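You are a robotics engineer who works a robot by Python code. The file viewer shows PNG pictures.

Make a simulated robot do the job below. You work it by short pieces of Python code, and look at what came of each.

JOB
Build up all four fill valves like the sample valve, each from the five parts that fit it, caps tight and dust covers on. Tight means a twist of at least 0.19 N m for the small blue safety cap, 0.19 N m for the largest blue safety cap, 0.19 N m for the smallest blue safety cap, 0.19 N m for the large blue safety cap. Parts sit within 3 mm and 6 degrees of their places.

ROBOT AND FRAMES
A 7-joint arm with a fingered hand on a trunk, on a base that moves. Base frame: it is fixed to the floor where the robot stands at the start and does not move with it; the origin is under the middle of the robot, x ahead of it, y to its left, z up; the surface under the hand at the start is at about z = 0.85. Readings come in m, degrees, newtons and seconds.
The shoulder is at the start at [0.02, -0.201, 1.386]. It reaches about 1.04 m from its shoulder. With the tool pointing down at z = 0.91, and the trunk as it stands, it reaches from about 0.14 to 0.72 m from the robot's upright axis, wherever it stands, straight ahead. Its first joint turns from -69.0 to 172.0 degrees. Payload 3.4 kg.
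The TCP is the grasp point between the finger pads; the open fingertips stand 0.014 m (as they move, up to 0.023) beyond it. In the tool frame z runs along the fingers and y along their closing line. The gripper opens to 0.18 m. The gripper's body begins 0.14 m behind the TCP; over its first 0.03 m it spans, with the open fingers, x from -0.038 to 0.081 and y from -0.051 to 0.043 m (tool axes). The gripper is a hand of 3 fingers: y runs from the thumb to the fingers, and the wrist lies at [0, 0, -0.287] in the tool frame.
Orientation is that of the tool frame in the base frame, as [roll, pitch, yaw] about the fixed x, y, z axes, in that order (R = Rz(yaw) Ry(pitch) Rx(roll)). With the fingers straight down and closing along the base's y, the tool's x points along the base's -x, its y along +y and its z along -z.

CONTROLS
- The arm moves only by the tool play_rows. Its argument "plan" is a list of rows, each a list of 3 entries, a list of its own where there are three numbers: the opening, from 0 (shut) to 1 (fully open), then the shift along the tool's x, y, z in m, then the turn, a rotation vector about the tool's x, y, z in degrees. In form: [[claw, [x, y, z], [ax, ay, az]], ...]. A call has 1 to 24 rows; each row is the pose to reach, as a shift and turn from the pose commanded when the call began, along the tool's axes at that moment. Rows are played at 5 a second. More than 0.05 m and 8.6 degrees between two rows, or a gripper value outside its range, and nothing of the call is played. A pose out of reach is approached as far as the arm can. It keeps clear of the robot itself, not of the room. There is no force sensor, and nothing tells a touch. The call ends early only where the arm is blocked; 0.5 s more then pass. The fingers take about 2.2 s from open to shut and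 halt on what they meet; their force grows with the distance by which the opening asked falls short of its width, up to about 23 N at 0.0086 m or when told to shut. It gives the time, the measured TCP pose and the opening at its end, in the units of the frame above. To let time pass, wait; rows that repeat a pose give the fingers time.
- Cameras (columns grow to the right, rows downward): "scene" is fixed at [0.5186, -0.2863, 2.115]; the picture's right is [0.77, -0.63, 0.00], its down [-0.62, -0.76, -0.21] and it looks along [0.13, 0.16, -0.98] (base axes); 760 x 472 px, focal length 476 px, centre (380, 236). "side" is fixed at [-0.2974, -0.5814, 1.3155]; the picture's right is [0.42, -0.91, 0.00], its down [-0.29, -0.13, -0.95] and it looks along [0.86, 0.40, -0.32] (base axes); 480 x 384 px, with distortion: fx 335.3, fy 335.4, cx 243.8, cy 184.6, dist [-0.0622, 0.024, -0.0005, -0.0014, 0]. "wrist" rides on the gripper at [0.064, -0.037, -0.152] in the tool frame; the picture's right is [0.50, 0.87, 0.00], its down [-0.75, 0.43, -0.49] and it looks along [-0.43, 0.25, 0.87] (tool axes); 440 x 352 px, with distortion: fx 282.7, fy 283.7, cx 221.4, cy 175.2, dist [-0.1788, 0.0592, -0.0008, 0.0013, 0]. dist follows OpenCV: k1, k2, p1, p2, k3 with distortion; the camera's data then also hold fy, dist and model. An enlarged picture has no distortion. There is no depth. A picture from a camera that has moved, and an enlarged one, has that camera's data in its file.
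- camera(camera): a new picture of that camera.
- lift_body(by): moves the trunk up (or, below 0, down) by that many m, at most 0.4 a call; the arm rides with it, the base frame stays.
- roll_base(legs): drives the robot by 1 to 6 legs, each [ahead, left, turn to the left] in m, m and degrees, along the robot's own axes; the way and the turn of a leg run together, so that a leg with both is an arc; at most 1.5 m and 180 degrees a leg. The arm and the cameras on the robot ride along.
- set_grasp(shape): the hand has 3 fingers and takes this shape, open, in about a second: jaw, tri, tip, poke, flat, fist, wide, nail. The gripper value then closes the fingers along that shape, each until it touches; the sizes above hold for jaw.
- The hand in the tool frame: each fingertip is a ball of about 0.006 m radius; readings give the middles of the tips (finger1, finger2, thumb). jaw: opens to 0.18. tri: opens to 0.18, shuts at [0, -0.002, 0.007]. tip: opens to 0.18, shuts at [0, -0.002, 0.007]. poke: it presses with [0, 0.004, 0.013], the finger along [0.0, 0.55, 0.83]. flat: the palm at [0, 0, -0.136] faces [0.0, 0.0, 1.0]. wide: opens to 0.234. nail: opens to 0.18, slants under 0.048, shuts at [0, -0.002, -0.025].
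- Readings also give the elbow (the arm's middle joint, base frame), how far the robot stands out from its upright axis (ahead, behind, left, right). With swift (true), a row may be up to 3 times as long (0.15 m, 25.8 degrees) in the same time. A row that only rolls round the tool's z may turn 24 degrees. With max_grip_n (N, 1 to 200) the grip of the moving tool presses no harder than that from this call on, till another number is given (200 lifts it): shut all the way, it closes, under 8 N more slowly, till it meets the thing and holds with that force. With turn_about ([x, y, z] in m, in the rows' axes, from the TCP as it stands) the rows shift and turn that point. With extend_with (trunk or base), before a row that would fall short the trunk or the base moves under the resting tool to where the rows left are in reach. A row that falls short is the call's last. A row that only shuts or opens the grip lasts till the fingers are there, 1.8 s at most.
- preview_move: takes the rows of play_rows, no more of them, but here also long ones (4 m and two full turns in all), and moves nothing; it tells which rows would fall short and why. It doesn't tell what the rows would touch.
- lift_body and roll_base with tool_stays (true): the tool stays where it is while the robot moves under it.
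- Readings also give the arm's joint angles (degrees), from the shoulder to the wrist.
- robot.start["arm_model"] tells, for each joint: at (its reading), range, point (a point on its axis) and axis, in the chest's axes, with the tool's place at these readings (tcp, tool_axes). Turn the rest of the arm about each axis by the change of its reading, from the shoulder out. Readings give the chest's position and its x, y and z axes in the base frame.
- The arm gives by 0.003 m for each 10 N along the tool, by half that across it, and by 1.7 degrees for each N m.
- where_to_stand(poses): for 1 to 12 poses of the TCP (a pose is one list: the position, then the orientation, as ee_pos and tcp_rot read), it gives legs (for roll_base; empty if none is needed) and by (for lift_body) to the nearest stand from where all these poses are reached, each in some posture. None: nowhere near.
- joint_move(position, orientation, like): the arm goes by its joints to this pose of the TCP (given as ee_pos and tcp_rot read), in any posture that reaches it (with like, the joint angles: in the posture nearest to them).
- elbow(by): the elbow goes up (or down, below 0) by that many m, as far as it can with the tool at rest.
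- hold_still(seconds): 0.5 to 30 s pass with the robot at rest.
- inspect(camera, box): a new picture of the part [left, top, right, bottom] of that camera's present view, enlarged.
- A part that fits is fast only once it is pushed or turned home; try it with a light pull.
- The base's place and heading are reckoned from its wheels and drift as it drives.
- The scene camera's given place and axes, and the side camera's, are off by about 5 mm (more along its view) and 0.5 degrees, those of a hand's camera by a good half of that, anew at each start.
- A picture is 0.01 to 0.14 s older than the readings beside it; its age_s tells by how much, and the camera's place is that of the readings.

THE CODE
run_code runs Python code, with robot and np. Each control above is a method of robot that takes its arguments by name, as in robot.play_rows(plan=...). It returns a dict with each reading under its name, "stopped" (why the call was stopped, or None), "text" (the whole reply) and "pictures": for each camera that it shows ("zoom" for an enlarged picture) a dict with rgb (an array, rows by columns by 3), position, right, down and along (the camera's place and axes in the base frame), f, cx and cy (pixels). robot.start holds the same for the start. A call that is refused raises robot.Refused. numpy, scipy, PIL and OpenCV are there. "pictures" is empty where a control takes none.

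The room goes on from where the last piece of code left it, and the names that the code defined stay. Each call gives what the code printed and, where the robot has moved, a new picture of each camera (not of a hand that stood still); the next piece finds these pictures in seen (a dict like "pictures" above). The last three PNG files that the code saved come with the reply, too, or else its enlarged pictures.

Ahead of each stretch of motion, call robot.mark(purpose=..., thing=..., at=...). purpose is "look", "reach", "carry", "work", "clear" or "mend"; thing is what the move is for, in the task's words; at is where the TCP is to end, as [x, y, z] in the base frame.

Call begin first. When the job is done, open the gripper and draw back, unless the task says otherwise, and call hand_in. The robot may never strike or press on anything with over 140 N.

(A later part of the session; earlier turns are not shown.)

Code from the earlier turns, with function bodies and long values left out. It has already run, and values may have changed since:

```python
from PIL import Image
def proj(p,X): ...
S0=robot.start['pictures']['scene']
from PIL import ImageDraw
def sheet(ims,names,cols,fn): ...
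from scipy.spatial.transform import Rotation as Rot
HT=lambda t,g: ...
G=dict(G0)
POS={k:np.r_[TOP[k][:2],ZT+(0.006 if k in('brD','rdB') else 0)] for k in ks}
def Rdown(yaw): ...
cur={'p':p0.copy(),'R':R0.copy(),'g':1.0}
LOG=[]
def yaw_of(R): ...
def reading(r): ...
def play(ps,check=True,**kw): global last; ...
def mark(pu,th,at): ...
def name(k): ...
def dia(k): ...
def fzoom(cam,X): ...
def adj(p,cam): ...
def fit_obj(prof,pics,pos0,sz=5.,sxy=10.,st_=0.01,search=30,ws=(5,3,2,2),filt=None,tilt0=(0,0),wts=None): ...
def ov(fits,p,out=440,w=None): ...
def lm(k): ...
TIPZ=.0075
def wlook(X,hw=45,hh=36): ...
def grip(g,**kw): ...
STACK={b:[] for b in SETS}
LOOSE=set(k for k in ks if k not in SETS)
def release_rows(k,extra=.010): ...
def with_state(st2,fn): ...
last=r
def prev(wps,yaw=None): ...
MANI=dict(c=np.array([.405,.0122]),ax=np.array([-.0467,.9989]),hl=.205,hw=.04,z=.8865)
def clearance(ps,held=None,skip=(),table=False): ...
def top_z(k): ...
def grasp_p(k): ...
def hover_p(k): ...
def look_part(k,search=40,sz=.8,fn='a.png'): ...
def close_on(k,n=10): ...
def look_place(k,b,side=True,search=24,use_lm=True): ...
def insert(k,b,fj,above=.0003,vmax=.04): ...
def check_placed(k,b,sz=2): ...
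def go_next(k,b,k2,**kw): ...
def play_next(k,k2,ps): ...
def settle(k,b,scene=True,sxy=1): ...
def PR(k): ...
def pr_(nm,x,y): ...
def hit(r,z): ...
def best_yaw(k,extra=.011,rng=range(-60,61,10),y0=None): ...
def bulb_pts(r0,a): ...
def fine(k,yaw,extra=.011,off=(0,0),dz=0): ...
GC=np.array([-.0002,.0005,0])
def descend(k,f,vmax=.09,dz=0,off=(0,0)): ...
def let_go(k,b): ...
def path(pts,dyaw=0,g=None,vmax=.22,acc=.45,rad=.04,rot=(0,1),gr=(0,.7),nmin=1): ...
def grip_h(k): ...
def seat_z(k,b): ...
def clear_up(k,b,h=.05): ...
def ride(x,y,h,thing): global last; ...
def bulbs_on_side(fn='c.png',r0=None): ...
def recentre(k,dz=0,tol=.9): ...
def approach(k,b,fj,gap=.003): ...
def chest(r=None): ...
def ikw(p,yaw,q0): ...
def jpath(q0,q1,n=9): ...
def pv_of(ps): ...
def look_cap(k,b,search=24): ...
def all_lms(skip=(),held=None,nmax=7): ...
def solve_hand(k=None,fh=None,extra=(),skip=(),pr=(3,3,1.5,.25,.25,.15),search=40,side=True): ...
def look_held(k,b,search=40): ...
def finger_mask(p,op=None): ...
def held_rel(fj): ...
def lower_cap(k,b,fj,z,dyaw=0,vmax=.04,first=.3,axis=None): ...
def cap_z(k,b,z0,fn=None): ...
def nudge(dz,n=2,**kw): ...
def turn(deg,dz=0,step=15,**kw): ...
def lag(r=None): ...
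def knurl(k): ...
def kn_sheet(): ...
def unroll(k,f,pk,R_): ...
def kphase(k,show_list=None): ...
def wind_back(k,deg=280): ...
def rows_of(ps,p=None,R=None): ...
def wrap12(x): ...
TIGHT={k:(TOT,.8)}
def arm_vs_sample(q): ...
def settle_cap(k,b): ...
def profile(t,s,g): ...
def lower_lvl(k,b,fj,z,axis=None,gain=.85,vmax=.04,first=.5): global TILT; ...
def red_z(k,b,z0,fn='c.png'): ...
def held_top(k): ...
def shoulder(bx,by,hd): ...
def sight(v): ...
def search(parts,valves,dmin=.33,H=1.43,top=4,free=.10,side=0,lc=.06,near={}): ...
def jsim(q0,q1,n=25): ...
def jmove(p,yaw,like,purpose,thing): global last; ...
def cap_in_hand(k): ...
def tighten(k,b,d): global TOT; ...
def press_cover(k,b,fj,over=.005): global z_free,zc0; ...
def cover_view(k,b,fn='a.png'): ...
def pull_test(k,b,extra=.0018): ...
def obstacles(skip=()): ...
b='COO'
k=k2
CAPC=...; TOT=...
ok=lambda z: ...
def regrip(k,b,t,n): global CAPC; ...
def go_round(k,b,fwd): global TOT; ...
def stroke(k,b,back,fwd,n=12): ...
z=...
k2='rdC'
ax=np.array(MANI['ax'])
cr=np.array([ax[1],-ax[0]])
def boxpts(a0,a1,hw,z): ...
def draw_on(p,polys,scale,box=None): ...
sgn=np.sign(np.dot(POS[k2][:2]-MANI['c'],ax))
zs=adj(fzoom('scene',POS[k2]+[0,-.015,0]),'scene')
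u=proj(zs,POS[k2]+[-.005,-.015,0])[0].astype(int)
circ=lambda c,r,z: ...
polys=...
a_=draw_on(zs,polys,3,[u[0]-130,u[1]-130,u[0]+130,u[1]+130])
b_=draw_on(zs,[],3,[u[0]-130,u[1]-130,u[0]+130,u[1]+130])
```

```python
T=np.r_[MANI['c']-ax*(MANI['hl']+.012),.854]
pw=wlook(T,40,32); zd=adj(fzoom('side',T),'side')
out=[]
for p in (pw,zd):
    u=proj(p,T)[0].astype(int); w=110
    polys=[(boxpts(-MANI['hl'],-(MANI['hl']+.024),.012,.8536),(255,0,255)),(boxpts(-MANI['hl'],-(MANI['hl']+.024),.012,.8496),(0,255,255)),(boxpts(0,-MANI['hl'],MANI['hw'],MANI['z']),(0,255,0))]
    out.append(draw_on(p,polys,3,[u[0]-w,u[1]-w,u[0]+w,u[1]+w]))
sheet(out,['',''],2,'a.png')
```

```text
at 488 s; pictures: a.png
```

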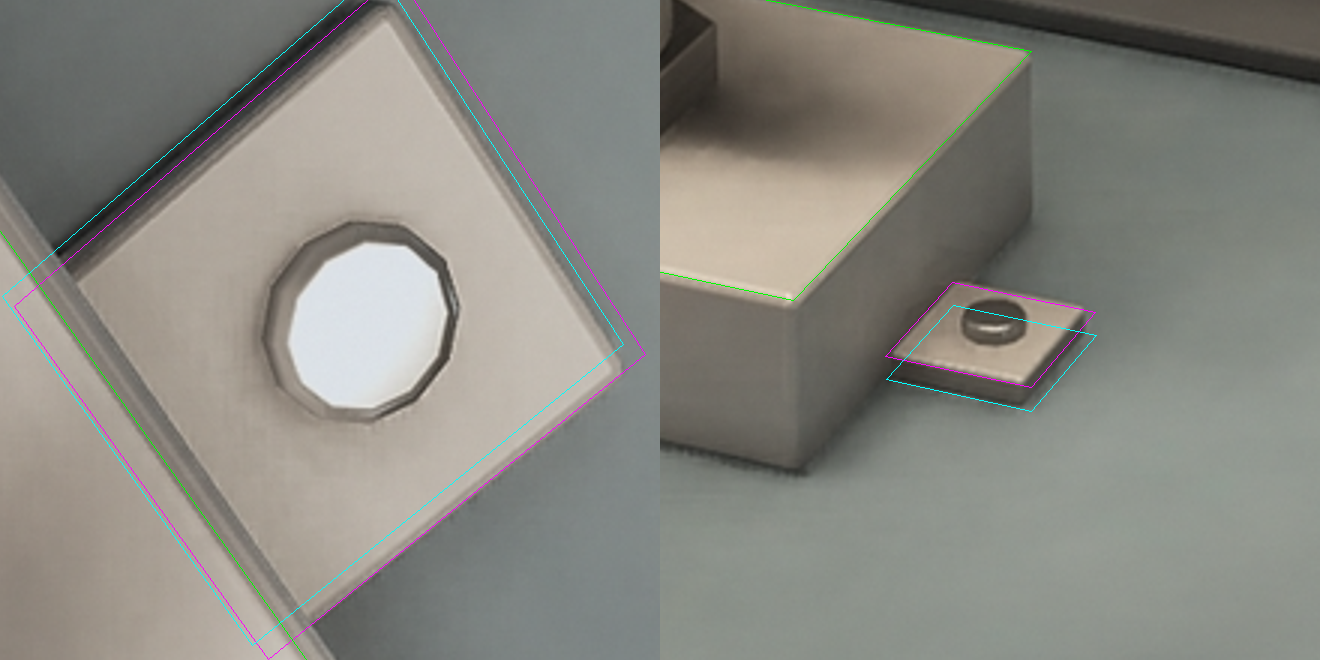

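```python
def fine(k,yaw,extra=.011,off=(0,0),dz=0):
    R=Rdown(yaw); gp=grasp_p(k)-R@GC+[*off,dz]; r0=(dia(k)+extra)/2+.006
    P=np.concatenate([bulb_pts(r0,a) for a in(30,150,270)])@R.T+gp+R@GC
    def sd(dh,dv): return np.where((dh<0)&(dv<0),np.maximum(dh,dv),np.hypot(np.maximum(dh,0),np.maximum(dv,0))).min()
    D={n:sd(np.hypot(P[:,0]-x,P[:,1]-y)-r,P[:,2]-z) for n,x,y,r,z in obstacles()}
    q=P[:,:2]-MANI['c']; a=np.abs(q@MANI['ax']); c=np.abs(q@[MANI['ax'][1],-MANI['ax'][0]])
    D['manifold']=sd(np.maximum(a-MANI['hl'],c-MANI['hw']),P[:,2]-MANI['z'])
    D['tab']=sd(np.maximum(a-MANI['hl']-.0238,c-.012),P[:,2]-.8538)
    D['screw']=sd(np.hypot(a-MANI['hl']-.012,c)-.005,P[:,2]-.8566)
    D['table']=P[:,2].min()-.8496
    return ' '.join('%s %.1f'%(n,v*1000) for n,v in sorted(D.items(),key=lambda x:x[1])[:5])
for ex_ in (.008,):
    for y in range(335,376,5):
        R=Rdown(y); g=(dia(k2)+ex_)/.18; gp=grasp_p(k2)-R@GC
        print(ex_,y,fine(k2,y,ex_,dz=0),'|',with_state(dict(p=gp+[0,0,.06],R=R,g=g),lambda:clearance([(gp+[0,0,z],R,g) for z in(.04,.02,.01,0)],skip=[k2]))[1])
```

```text
0.008 335 manifold -1.5 table 0.4 rdC 4.1 tab 9.2 screw 19.5 | manifold -5 HELcap 42 HEL 47
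0.008 340 table 0.4 manifold 0.5 rdC 4.1 tab 6.3 screw 16.8 | manifold -2 HELcap 47 HEL 53
0.008 345 table 0.4 manifold 2.8 tab 4.0 rdC 4.1 screw 13.9 | manifold 1 HELcap 53 HEL 58
0.008 350 table 0.4 tab 1.7 rdC 4.1 manifold 5.2 screw 11.1 | manifold 4 HELcap 57 HEL 63
0.008 355 tab 0.0 table 0.4 rdC 4.1 manifold 7.8 screw 8.2 | manifold 8 HELcap 58 HEL 64
0.008 360 tab -1.1 table 0.4 rdC 4.1 screw 5.3 manifold 10.7 | manifold 12 HELcap 54 HEL 60
0.008 365 tab -2.2 table 0.4 screw 2.4 rdC 4.1 manifold 10.9 | manifold 9 HELcap 49 HEL 54
0.008 370 tab -3.1 screw -0.2 table 0.4 rdC 4.1 manifold 8.0 | manifold 6 HELcap 43 HEL 49
0.008 375 tab -3.5 screw -1.9 table 0.4 rdC 4.1 manifold 5.4 | manifold 3 HELcap 38 HEL 43
at 488 s; pictures: none, as the robot has not moved
```

```python
pre=release_rows(k,.012)[0]; hv=hover_p(k2)+[0,.002,.012]
pts=[np.r_[cur['p'][:2],1.005],[.47,.0,1.015],[.455,.20,1.01],[hv[0]+.004,hv[1]+.004,.975],hv]
ps=pre+with_state(dict(g=pre[0][2]),lambda:path(pts,dyaw=348-yaw_of(cur['R'])%360,g=(dia(k2)+.008)/.18,rad=[.018,.08,.05,.03],rot=(.2,.8),gr=(.3,.7),vmax=.22))
print(len(ps),with_state({'g':pre[0][2]},lambda:clearance(ps))[1],pv_of(ps))
gp=grasp_p(k2); H=POS[b]
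pv=prev([(*cur['p'][:2],1.0),(.47,0,1.015,310),(.455,.2,1.01,340),(*gp[:2],.96,348),(*gp,348),(*gp[:2],.96,348),(.455,.2,1.01,340),(.47,0,1.015,318),(*H[:2],1.0,302),(*H[:2],.955,302)]); print(pv)
q=np.array(last['joint angles']); worst=9
for p,R,g in ps:
    q,e,P=ikw(p,yaw_of(R),q); worst=min(worst,min(arm_vs_sample(q)))
print('arm to sample',worst,q.round(0))
assert 'every row' in pv and worst>.04
play_next(k,k2,ps)
print('lag on release',np.degrees(Rot.from_matrix(reading(LOG[-2][1])[1]@LOG[-2][0]['R'].T).as_rotvec())[2].round(2))
z_,lat_,_=cap_z(k,b,.9057,'c.png'); print(z_,lat_); POS[k]=np.r_[POS[b][:2]+lat_/1000,z_]
k=k2; f=look_part(k,search=60)
```

```text
17 COO 5 manifold 17 rdC 27 every row is in reach
every row is in reach
arm to sample 0.142 [  61.  -12.  -77.   46. -123.   83.   10.]
t 489.1 stopped None read-exp mm [-2.1  1.7  2. ] deg [ 0.41  0.06 -0.2 ] open 0.0587 q [36.2, 45.9, -63.8, 125.1, -127.8, 96.3, 78.3] elb [0.524, -0.462, 1.2022]
t 493.5 stopped None read-exp mm [-0.8  0.4  4.3] deg [ 0.08 -0.12 -0.1 ] open 0.0442 q [62.5, -11.9, -79.8, 46.5, -120.6, 82.4, 11.9] elb [0.45, -0.0717, 1.2635]
lag on release -0.2
0.9056684422182937 [-0.06756699  0.09877358]
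rdC seen - mapped mm [-0.95  0.41 -3.55] rms 0.45 n 195
at 494 s; pictures: scene, wrist, side, c.png, a.png
```

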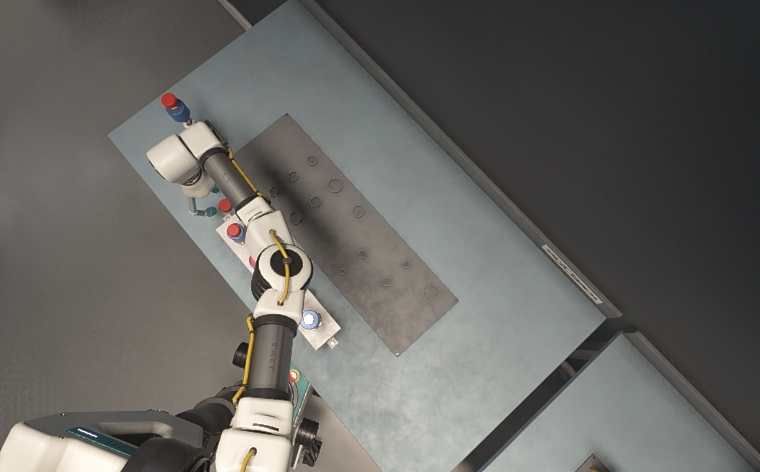

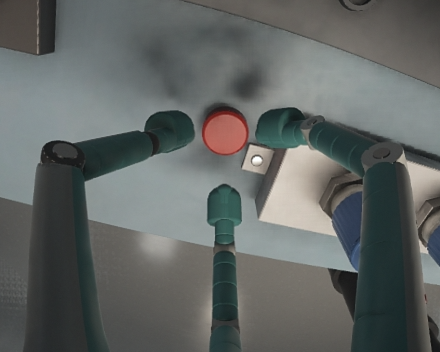

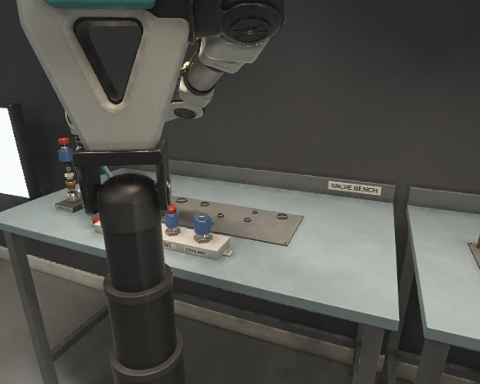

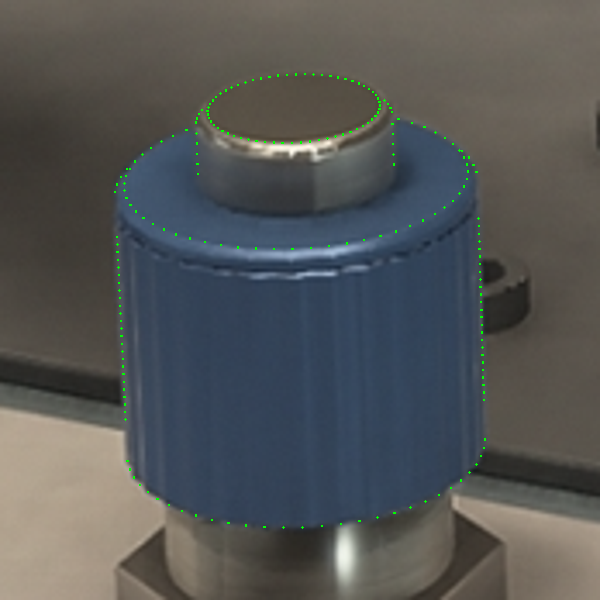

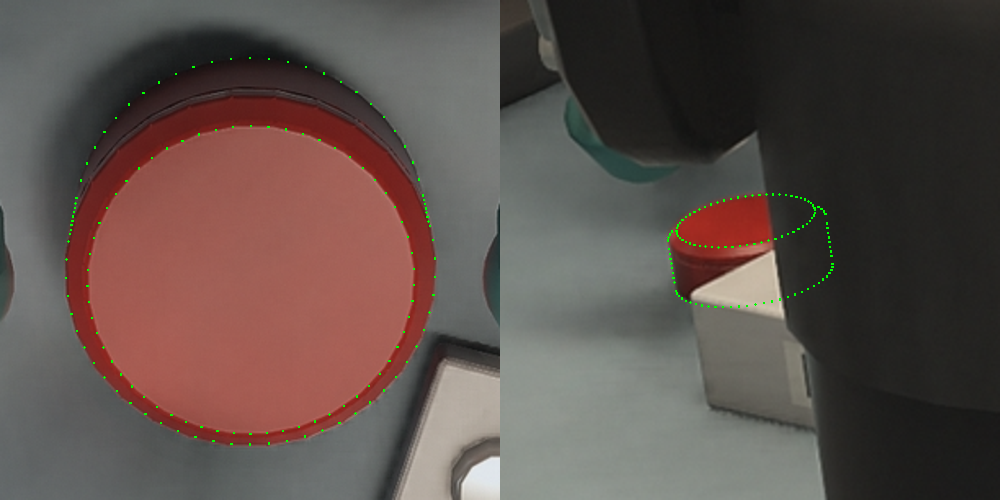

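```python
cur['p']=cur['p']-(f['pos']-POS[k])
gp=grasp_p(k)-cur['R']@GC+[0,.0008,0]
mark('reach',name(k),gp); play(path([np.r_[gp[:2],cur['p'][2]-.008],gp+[0,0,.019]],rad=.004,vmax=.07,acc=.22))
f=look_part(k,search=20)
T=np.r_[MANI['c']+ax*(MANI['hl']+.012)+cr*.015,.862]; pw=wlook(T,80,64); pw=dict(pw); pw['position']=pw['position']-(f['pos']-POS[k])
polys=[(boxpts(MANI['hl'],MANI['hl']+.023,.012,.8536),(255,0,255)),(boxpts(MANI['hl']-.03,MANI['hl'],MANI['hw'],MANI['z']),(0,255,0))]
draw_on(pw,polys,2).save('b.png')
```

```text
t 494.9 stopped None read-exp mm [-1.   2.7 -0.2] deg [-0.02 -0.1  -0.1 ] open 0.0442 q [61.1, -13.0, -80.4, 43.1, -121.2, 80.1, 10.3] elb [0.4404, -0.068, 1.2522]
rdC seen - mapped mm [-0.69 -0.7  -0.15] rms 0.55 n 191
at 495 s; pictures: scene, wrist, side, a.png, b.png
```

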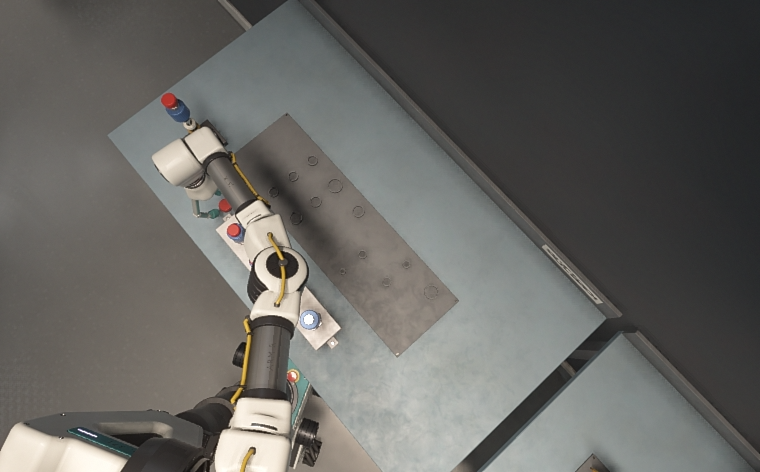

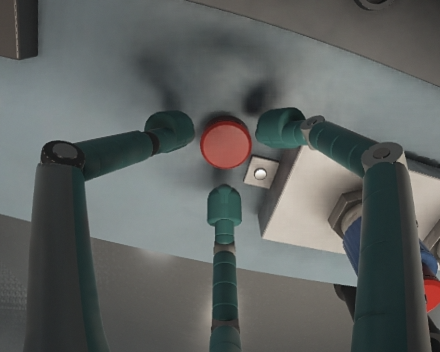

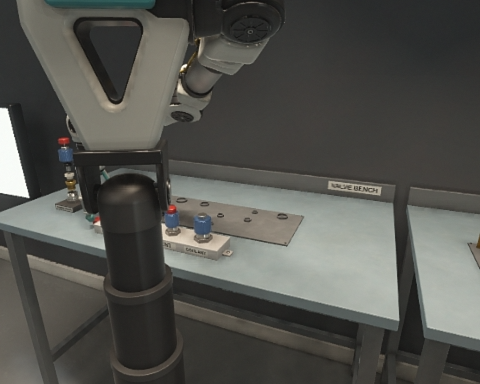

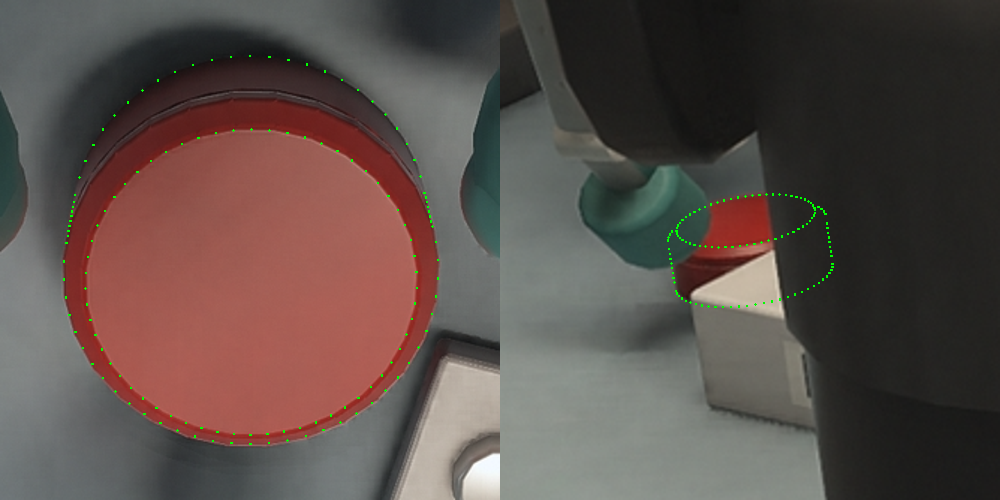

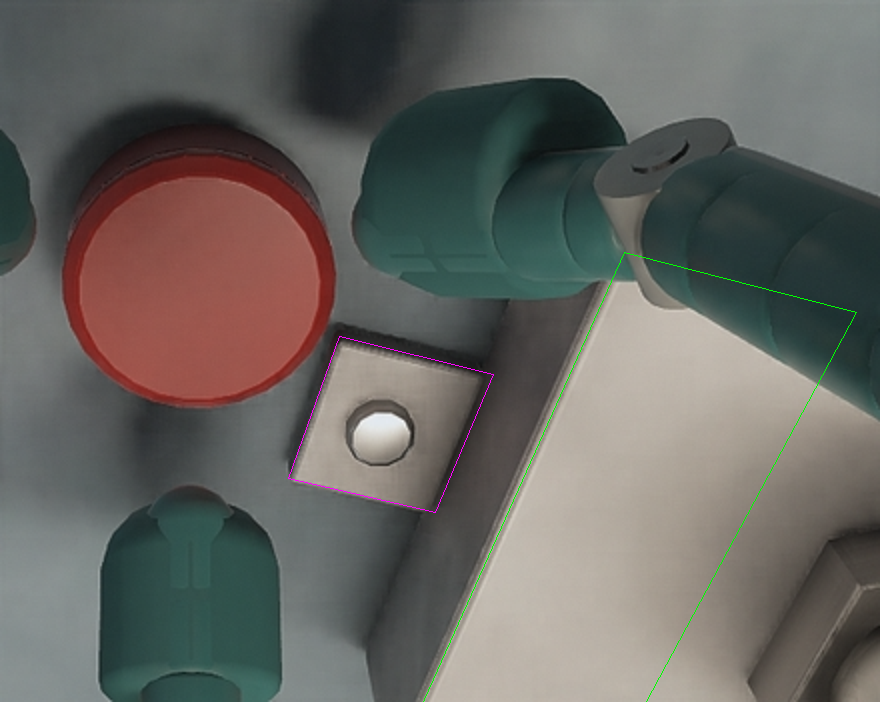

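```python
z_free=last['ee_pos'][2]
f=descend(k,f,vmax=.05,dz=0,off=(0,.001))
close_on(k,12); t=held_top(k)
Hh=HT('rd',G); P0=cur['p']+cur['R']@GC-[0,0,TIPZ+grip_h(k)]
pk=wlook(P0+[0,0,Hh*.6],52,42); fh=fit_obj(PR(k),[pk],P0+[0,0,.001],sz=2,sxy=2,st_=6,search=24); print(fh['tilt'],fh['rms'])
ov([fh],pk,600).save('a.png')
```

```text
clear table 0.4 tab 3.3 rdC 3.5 manifold 5.1 screw 13.0
t 496.1 stopped None read-exp mm [-0.   2.1  0.6] deg [-0.02 -0.1  -0.2 ] open 0.0442 q [59.8, -14.0, -80.9, 40.0, -121.7, 77.9, 9.0] elb [0.4327, -0.0673, 1.2481]
at the grasp: seen - expected [-0.23 -0.5  -0.11] rms 0.65 n 188
t 497.5 stopped None read-exp mm [-0.3  2.2  0.3] deg [ 0.08 -0.12 -0.2 ] open 0.0332 q [59.8, -14.0, -80.9, 40.0, -121.7, 77.9, 9.0] elb [0.4327, -0.0673, 1.2481]
tips [[0.0189, 0.0106, 0.0064], [-0.0193, 0.0122, 0.0065], [-0.0002, -0.02, 0.0061]]
held top in tool [-0.02  2.47  2.47] rms 0.69 n 159
[ 4.22145108 -0.57075546] 0.583761799346843
at 498 s; pictures: scene, wrist, side, a.png
```

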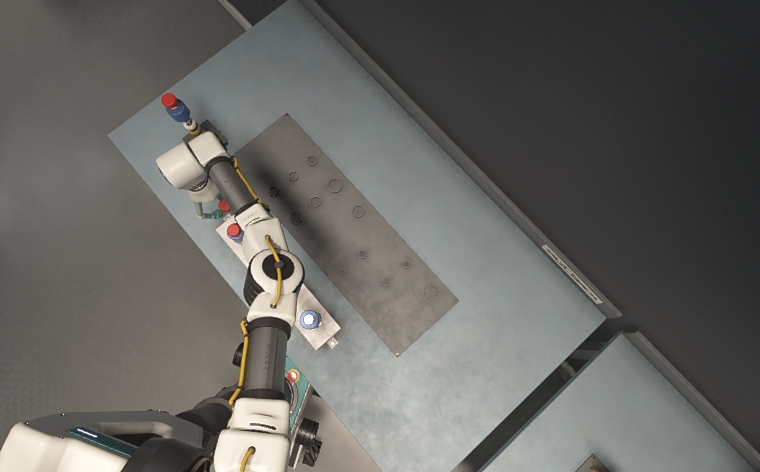

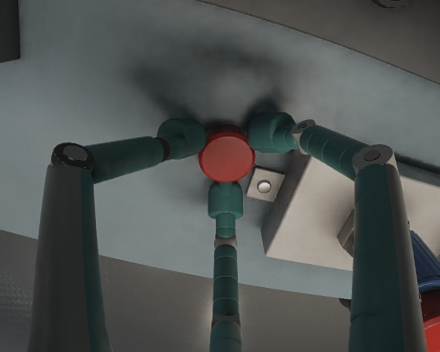

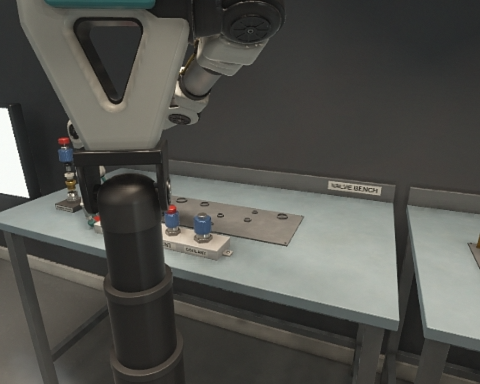

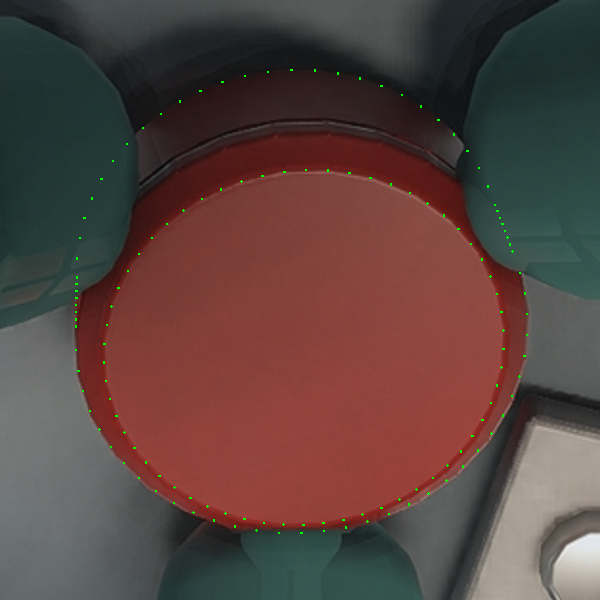

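```python
cb=STACK[b][3]; dy=302-yaw_of(cur['R'])%360
TILT=Rot.from_euler('z',dy,degrees=True).apply(-np.radians([*fh['tilt'],0]))*.4
bot=cur['R'].T@(fh['pos']-cur['p']); Rn=Rot.from_rotvec(TILT).as_matrix()@Rdown(302)
hv=np.r_[POS[cb][:2],top_z(cb)+.012]-Rn@bot
pts=[np.r_[cur['p'][:2]+[0,.002],.975],[.455,.20,1.01],[.475,-.01,1.015],np.r_[hv[:2],1.005],hv]
ps=path(pts,dyaw=dy,rad=[.03,.05,.08,.015],rot=(.3,.88),vmax=.22)
print(len(ps),clearance(ps,held=k)[1],hv)
mark('carry',name(k),hv); play(ps)
fj=look_held(k,b)
```

```text
15 manifold 6 COO 10 HEL 28 [ 0.41339387 -0.13346133  0.98370663]
t 501.7 stopped None read-exp mm [-3.6  0.8 -1. ] deg [ 0.16 -0.02 -0.2 ] open 0.0327 q [48.4, 47.2, -70.3, 127.4, -117.7, 96.9, 73.7] elb [0.5576, -0.4462, 1.2479]
held top in tool [-0.07  2.15  2.36] rms 0.49 n 155
landmarks ['rdA', 'r8'] [0.8, 1.0, 0.6] hand shift [-2.1   0.11 -1.49 -0.15 -0.04 -0.02]
bottom - target [-1.62  0.16 11.09] top [-2.23 -0.18 25.95] tilt [ 1.32 -2.35] bottom z 965.41
at 502 s; pictures: scene, wrist, side, b.png, a.png
```

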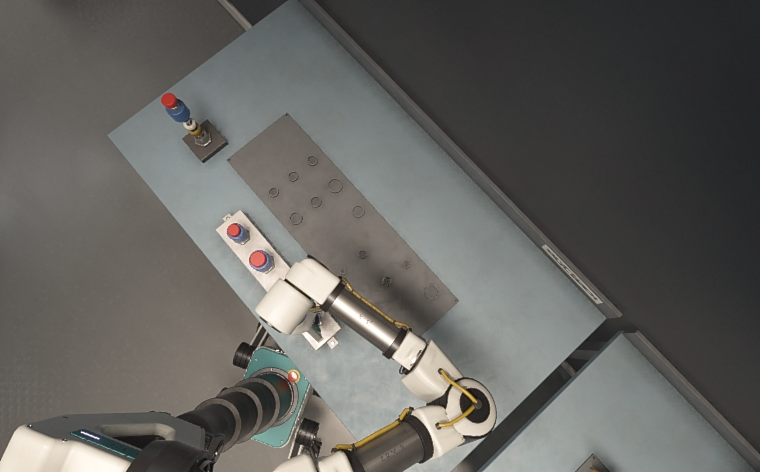

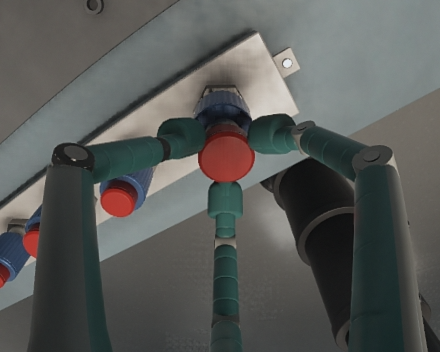

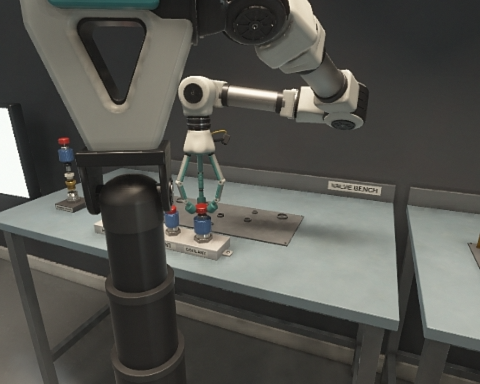

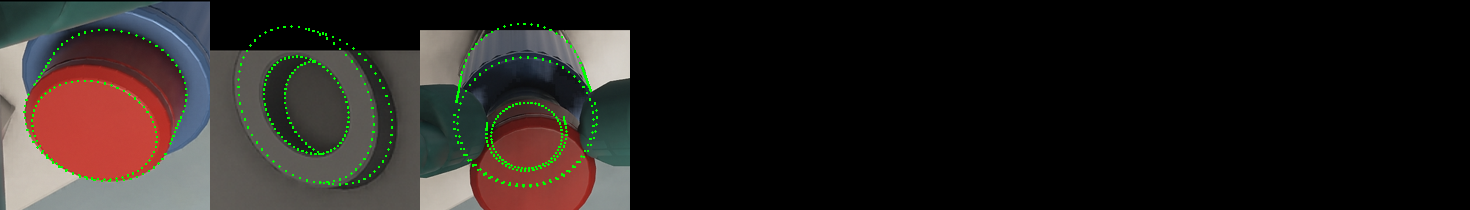

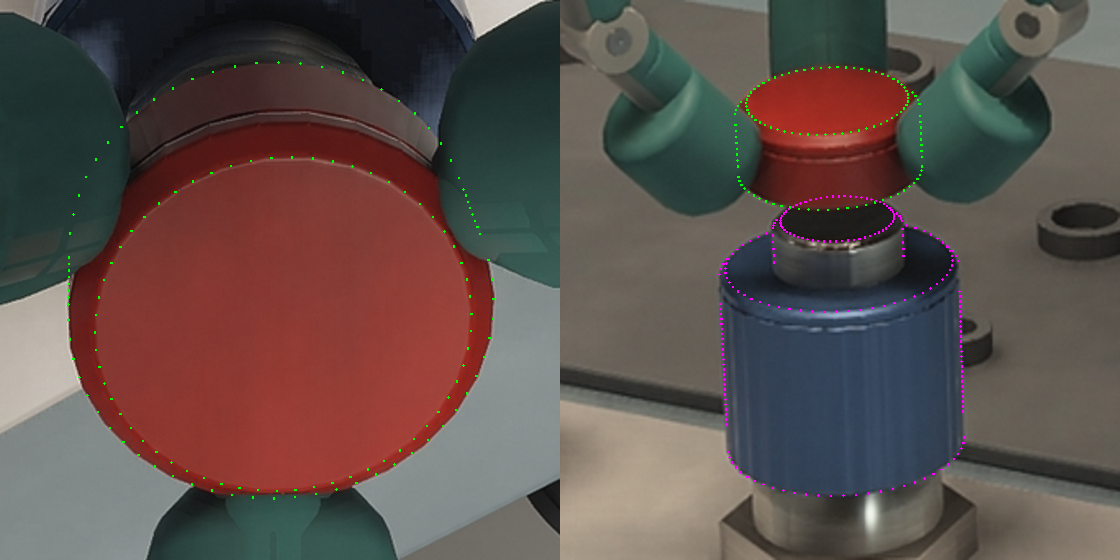

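```python
lower_lvl(k,b,fj,top_z(cb)+.0012,axis=POS[cb][:2],gain=.9,first=.4)
fj=look_held(k,b,search=14)
```

```text
move [ 2.26  0.19 -9.96] tilt [-2.2   3.49 -0.  ]
t 502.8 stopped None read-exp mm [0.3 1.7 0.7] deg [ 0.19 -0.27 -0.2 ] open 0.0329 q [47.9, 46.7, -70.5, 124.4, -116.6, 96.2, 71.7] elb [0.5561, -0.4449, 1.2399]
held top in tool [-0.02  2.11  2.25] rms 0.57 n 159
landmarks ['rdA', 'r8', 'rdB'] [0.8, 1.1, 0.9, 0.7] hand shift [ 0.29  0.68 -0.29  0.1  -0.44 -0.18]
bottom - target [0.6  0.73 1.28] top [ 0.43  0.63 16.16] tilt [ 0.4  -0.65] bottom z 955.60
at 503 s; pictures: scene, wrist, side, b.png, a.png
```

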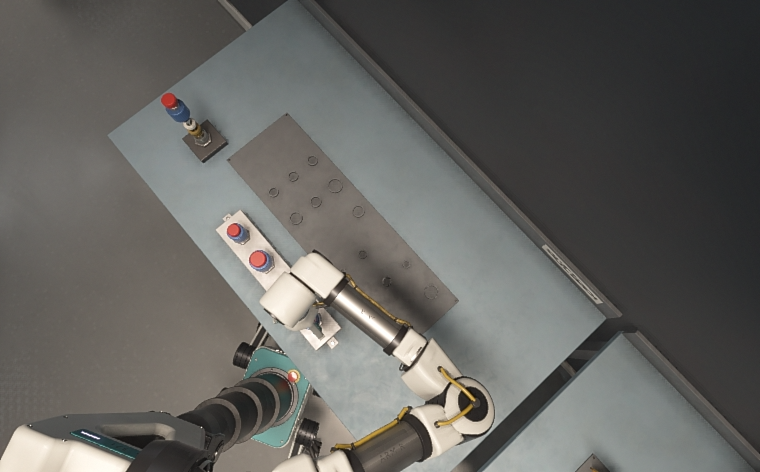

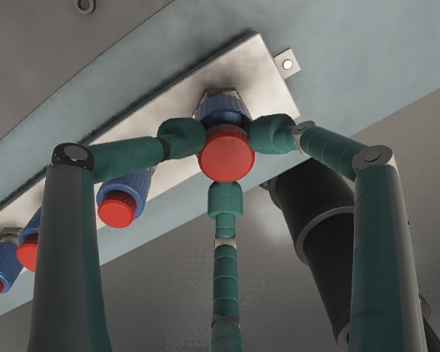

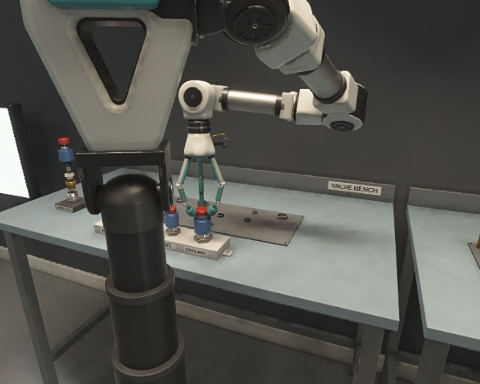

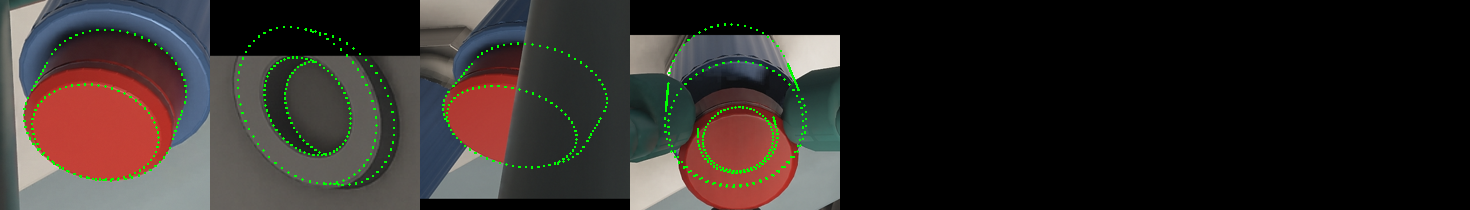

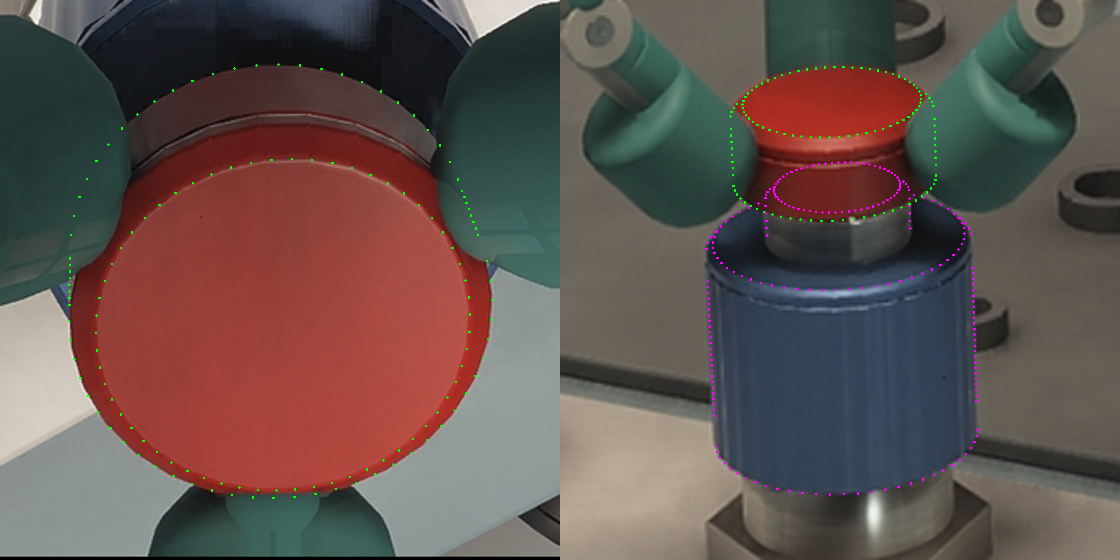

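```python
give,e=press_cover(k,b,fj,over=.0075); cover_view(k,b)
```

```text
t 504.3 stopped None read-exp mm [-0.3  0.8  6.2] deg [ 0.38 -0.39 -0.3 ] open 0.034 q [46.7, 46.8, -71.2, 123.5, -118.4, 94.7, 71.0] elb [0.5542, -0.4487, 1.2373]
give 5.2 mm shoulder 944.48
red from 945.50 to 959.00 | fit bottom z 944.68 lat [-0.01 -0.01] tilt [0. 0.] rms 0.38 n 80
held top in tool [ 0.16  2.43 -0.64] rms 0.50 n 151
at 504 s; pictures: scene, wrist, side, c.png, a.png
```

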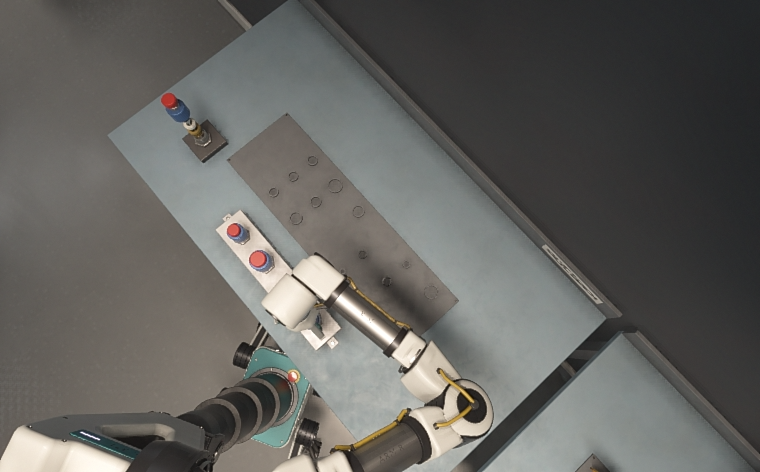

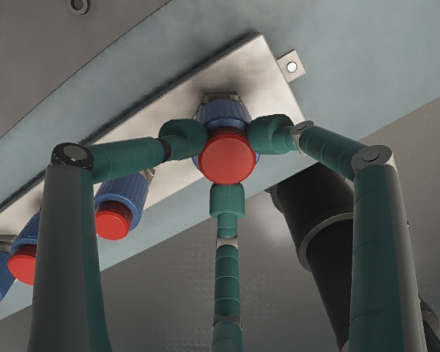

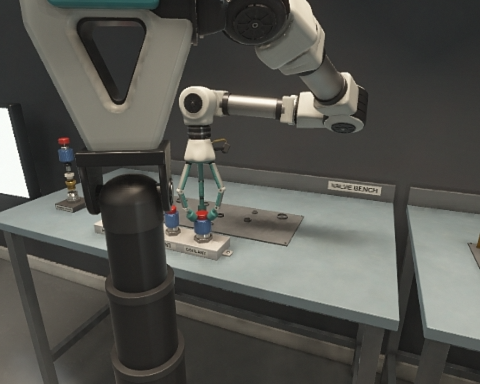

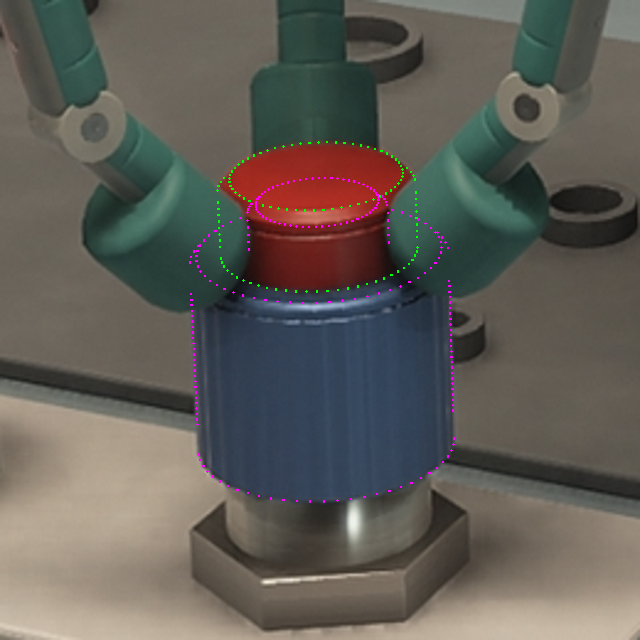

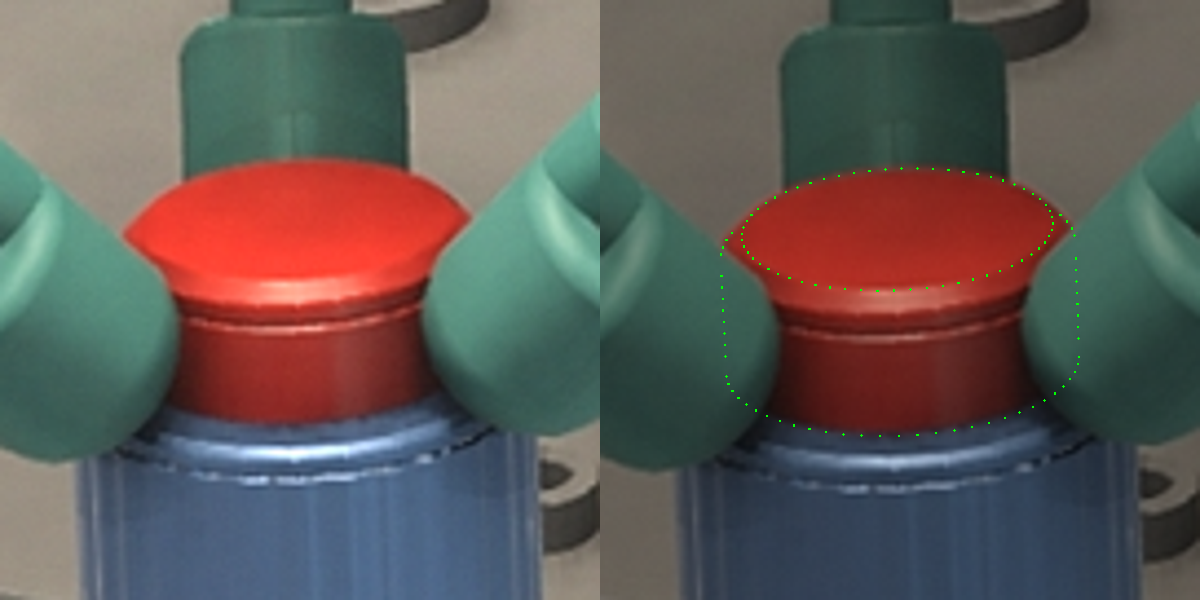

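```python
g2,z=pull_test(k,b,extra=.002)
```

```text
t 505.1 stopped None read-exp mm [-1.   0.9 -0.8] deg [ 0.32 -0.3  -0.3 ] open 0.0333 q [46.8, 46.8, -71.1, 123.6, -118.1, 94.8, 71.0] elb [0.5542, -0.4487, 1.2373]
give before 5.2, now -1.8 mm
red from 945.50 to 959.10 | fit bottom z 944.67 lat [-0.    0.01] tilt [ 0.1 -0. ] rms 0.44 n 80
held top in tool [0.09 2.11 0.18] rms 0.47 n 148
at 505 s; pictures: scene, wrist, side, a.png
```

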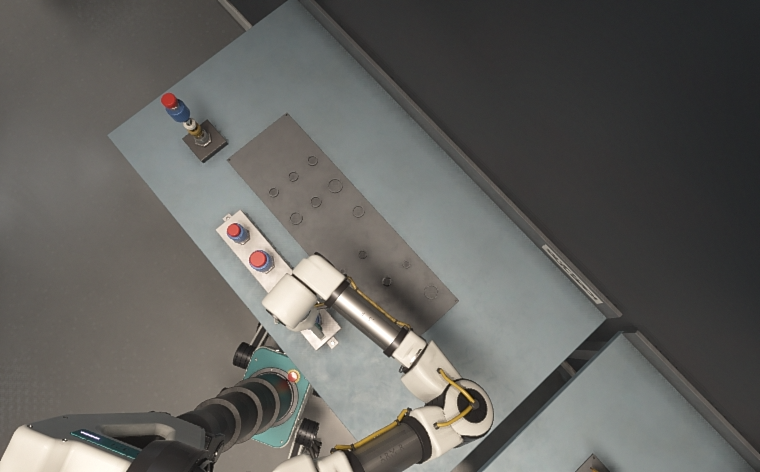

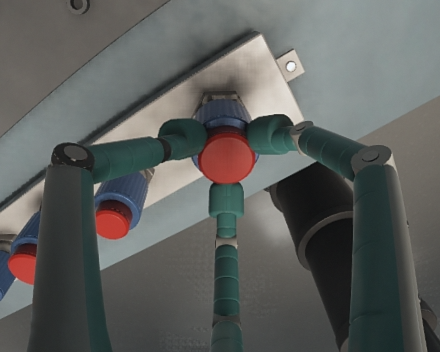

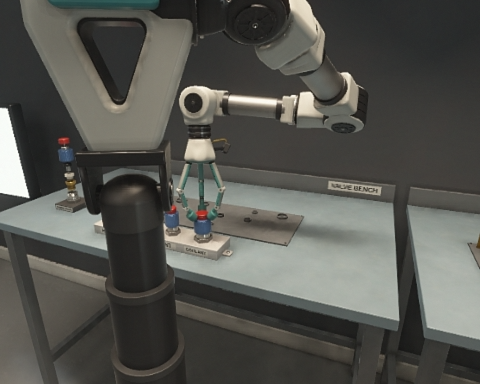

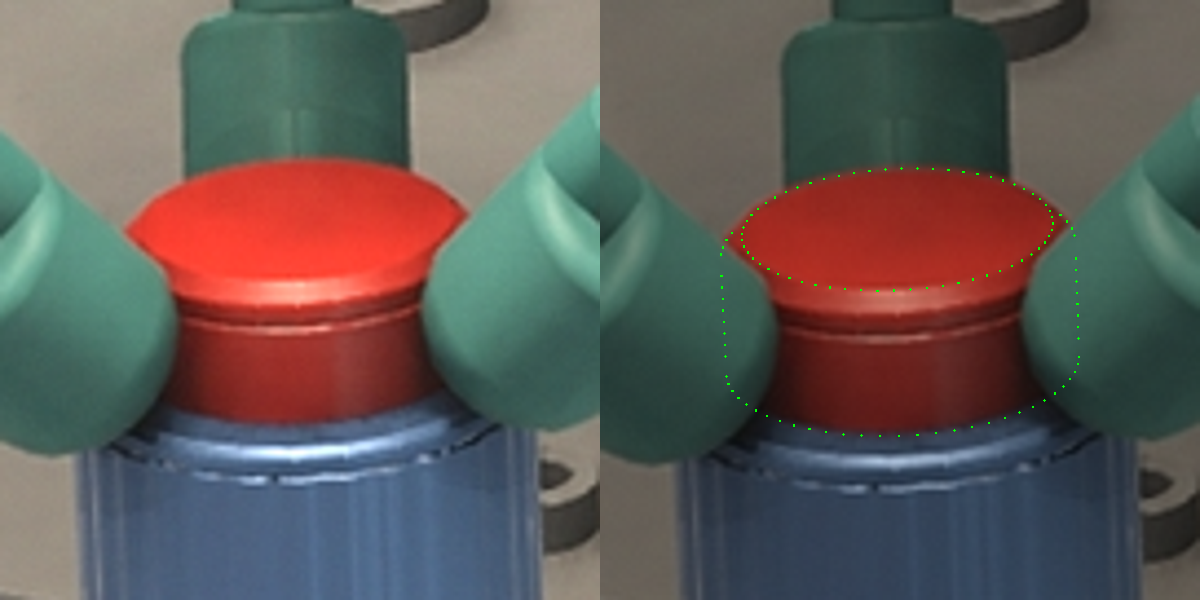

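```python
POS[k]=np.r_[POS[cb][:2],.9446]; STACK[b].append(k)
cur['p'][2]=.9446+HT('rd',G)+.0002+.0018; TILT=np.zeros(3)
pre=release_rows(k,.014)[0]; tg=np.array([.52,-.27,1.10])
ps=pre+with_state({'g':pre[0][2]},lambda:path([np.r_[cur['p'][:2],1.04],tg],g=.7,rad=.03,vmax=.2,rot=(.3,1),gr=(.45,1)))
print(len(ps),with_state({'g':pre[0][2]},lambda:clearance(ps,skip=[b]))[1])
mark('clear',name(k),tg); play(ps)
ims=[]
for v in ('HEL','FUE','VEN','COO'):
    cb_,rd_=STACK[v][3],STACK[v][4]; T=np.r_[POS[v][:2],.94]
    zs=adj(fzoom('scene',T),'scene'); fr=fit_obj(PR(rd_),[zs],np.r_[POS[v][:2],.9446],sz=.3,sxy=2,st_=.3,search=0,ws=(3,2,2))
    print(v,STACK[v],'cover top - axis mm',((fr['top'][:2]-POS[v][:2])*1000).round(2),'rms %.2f'%fr['rms'])
    ims.append(ov([fr],zs,380,w=90))
sheet(ims,['HEL','FUE','VEN','COO'],4,'a.png')
red_z(k,b,.9446,'c.png')
solve_hand(pr=(3,3,2,.25,.25,.2),side=False)
print(LOOSE,TIGHT)
```

```text
10 VENcap 51 VEN 55 manifold 60
t 508.6 stopped None read-exp mm [-2.6 -0.6  0.4] deg [ 0.17  0.11 -0.2 ] open 0.1258 q [52.0, 79.5, -55.4, 130.7, -97.1, 92.0, 49.0] elb [0.5075, -0.6131, 1.3838]
HEL ['brB', 'whA', 'bkD', 'blB', 'rdD'] cover top - axis mm [-0.02 -0.1 ] rms 0.40
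FUE ['brC', 'whC', 'bkA', 'blC', 'rdB'] cover top - axis mm [-0.04 -0.04] rms 0.34
VEN ['brA', 'whD', 'bkB', 'blA', 'rdA'] cover top - axis mm [-0.03 -0.09] rms 0.32
COO ['brD', 'whB', 'bkC', 'blD', 'rdC'] cover top - axis mm [-0.    0.01] rms 0.34
red from 945.40 to 959.30 | fit bottom z 944.61 lat [0.01 0.03] tilt [ 0.1 -0. ] rms 0.41 n 144
landmarks ['rdC', 'r10', 'rdA', 'r8', 'rdB', 'r9'] [0.8, 1.0, 0.9, 1.0, 0.5, 1.0] hand shift [-2.14 -1.68 -0.66  0.12 -0.23 -0.18]
set() {'blA': (1109, 0.8), 'blB': (1087, 1.0), 'blC': (1089, 0.9), 'blD': (1083, 0.8)}
at 509 s; pictures: scene, wrist, side, a.png, c.png, b.png
```

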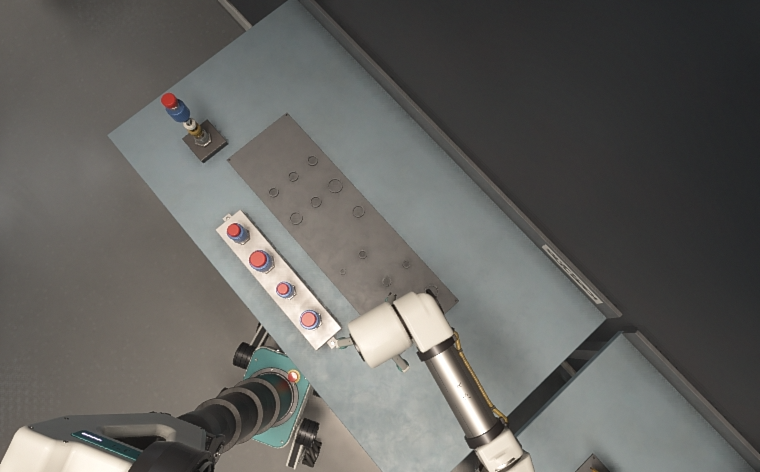

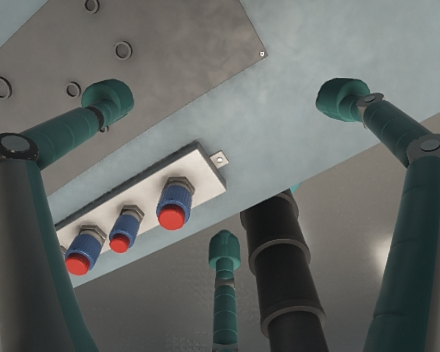

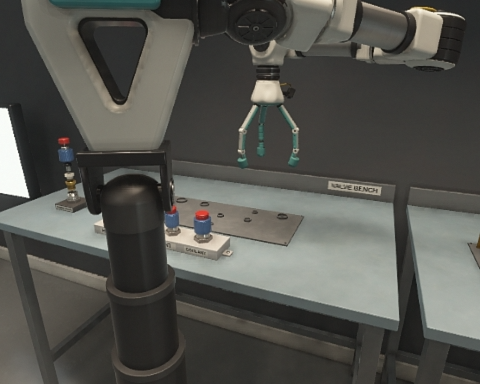

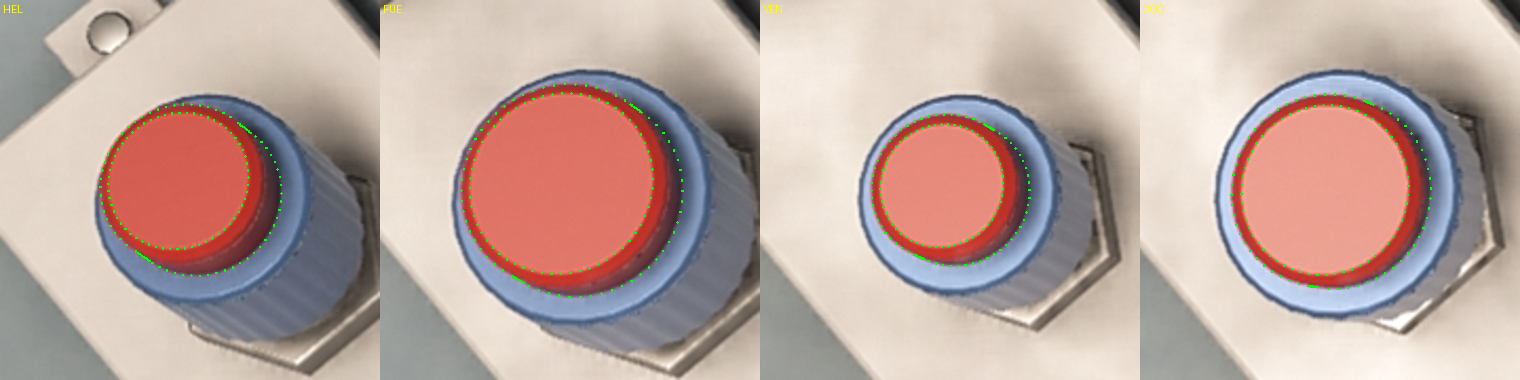

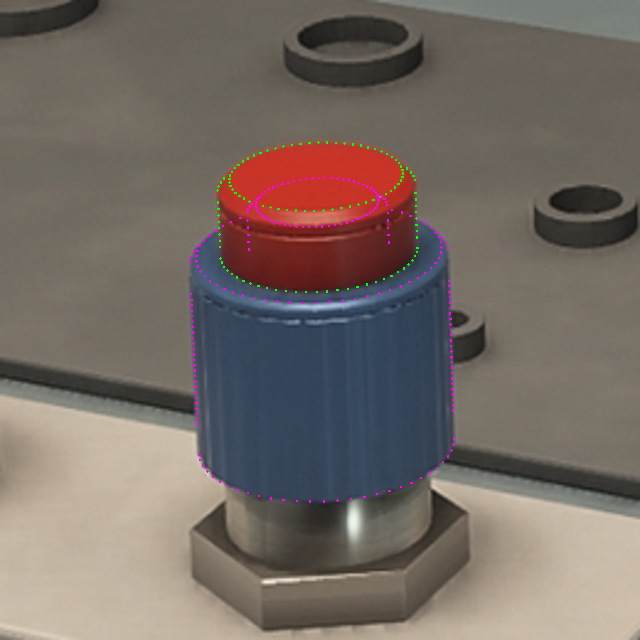

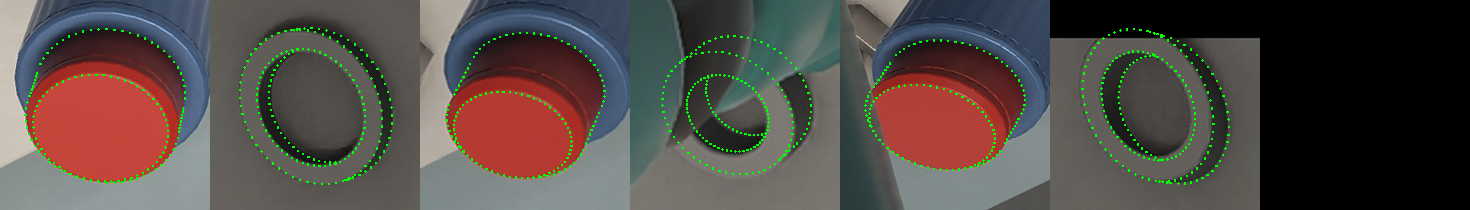

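```python
now=robot.camera(camera='scene')['pictures']['scene']['rgb']
a_=Image.fromarray(S0['rgb']).crop((100,50,500,400)).resize((800,700),Image.BICUBIC); b_=Image.fromarray(now).crop((100,50,500,400)).resize((800,700),Image.BICUBIC)
sheet([a_,b_],['start','now'],2,'a.png'); print(last['opening'],last['ee_pos'])
```

```text
0.1258 [0.5278, -0.2596, 1.1004]
at 509 s; pictures: a.png
```

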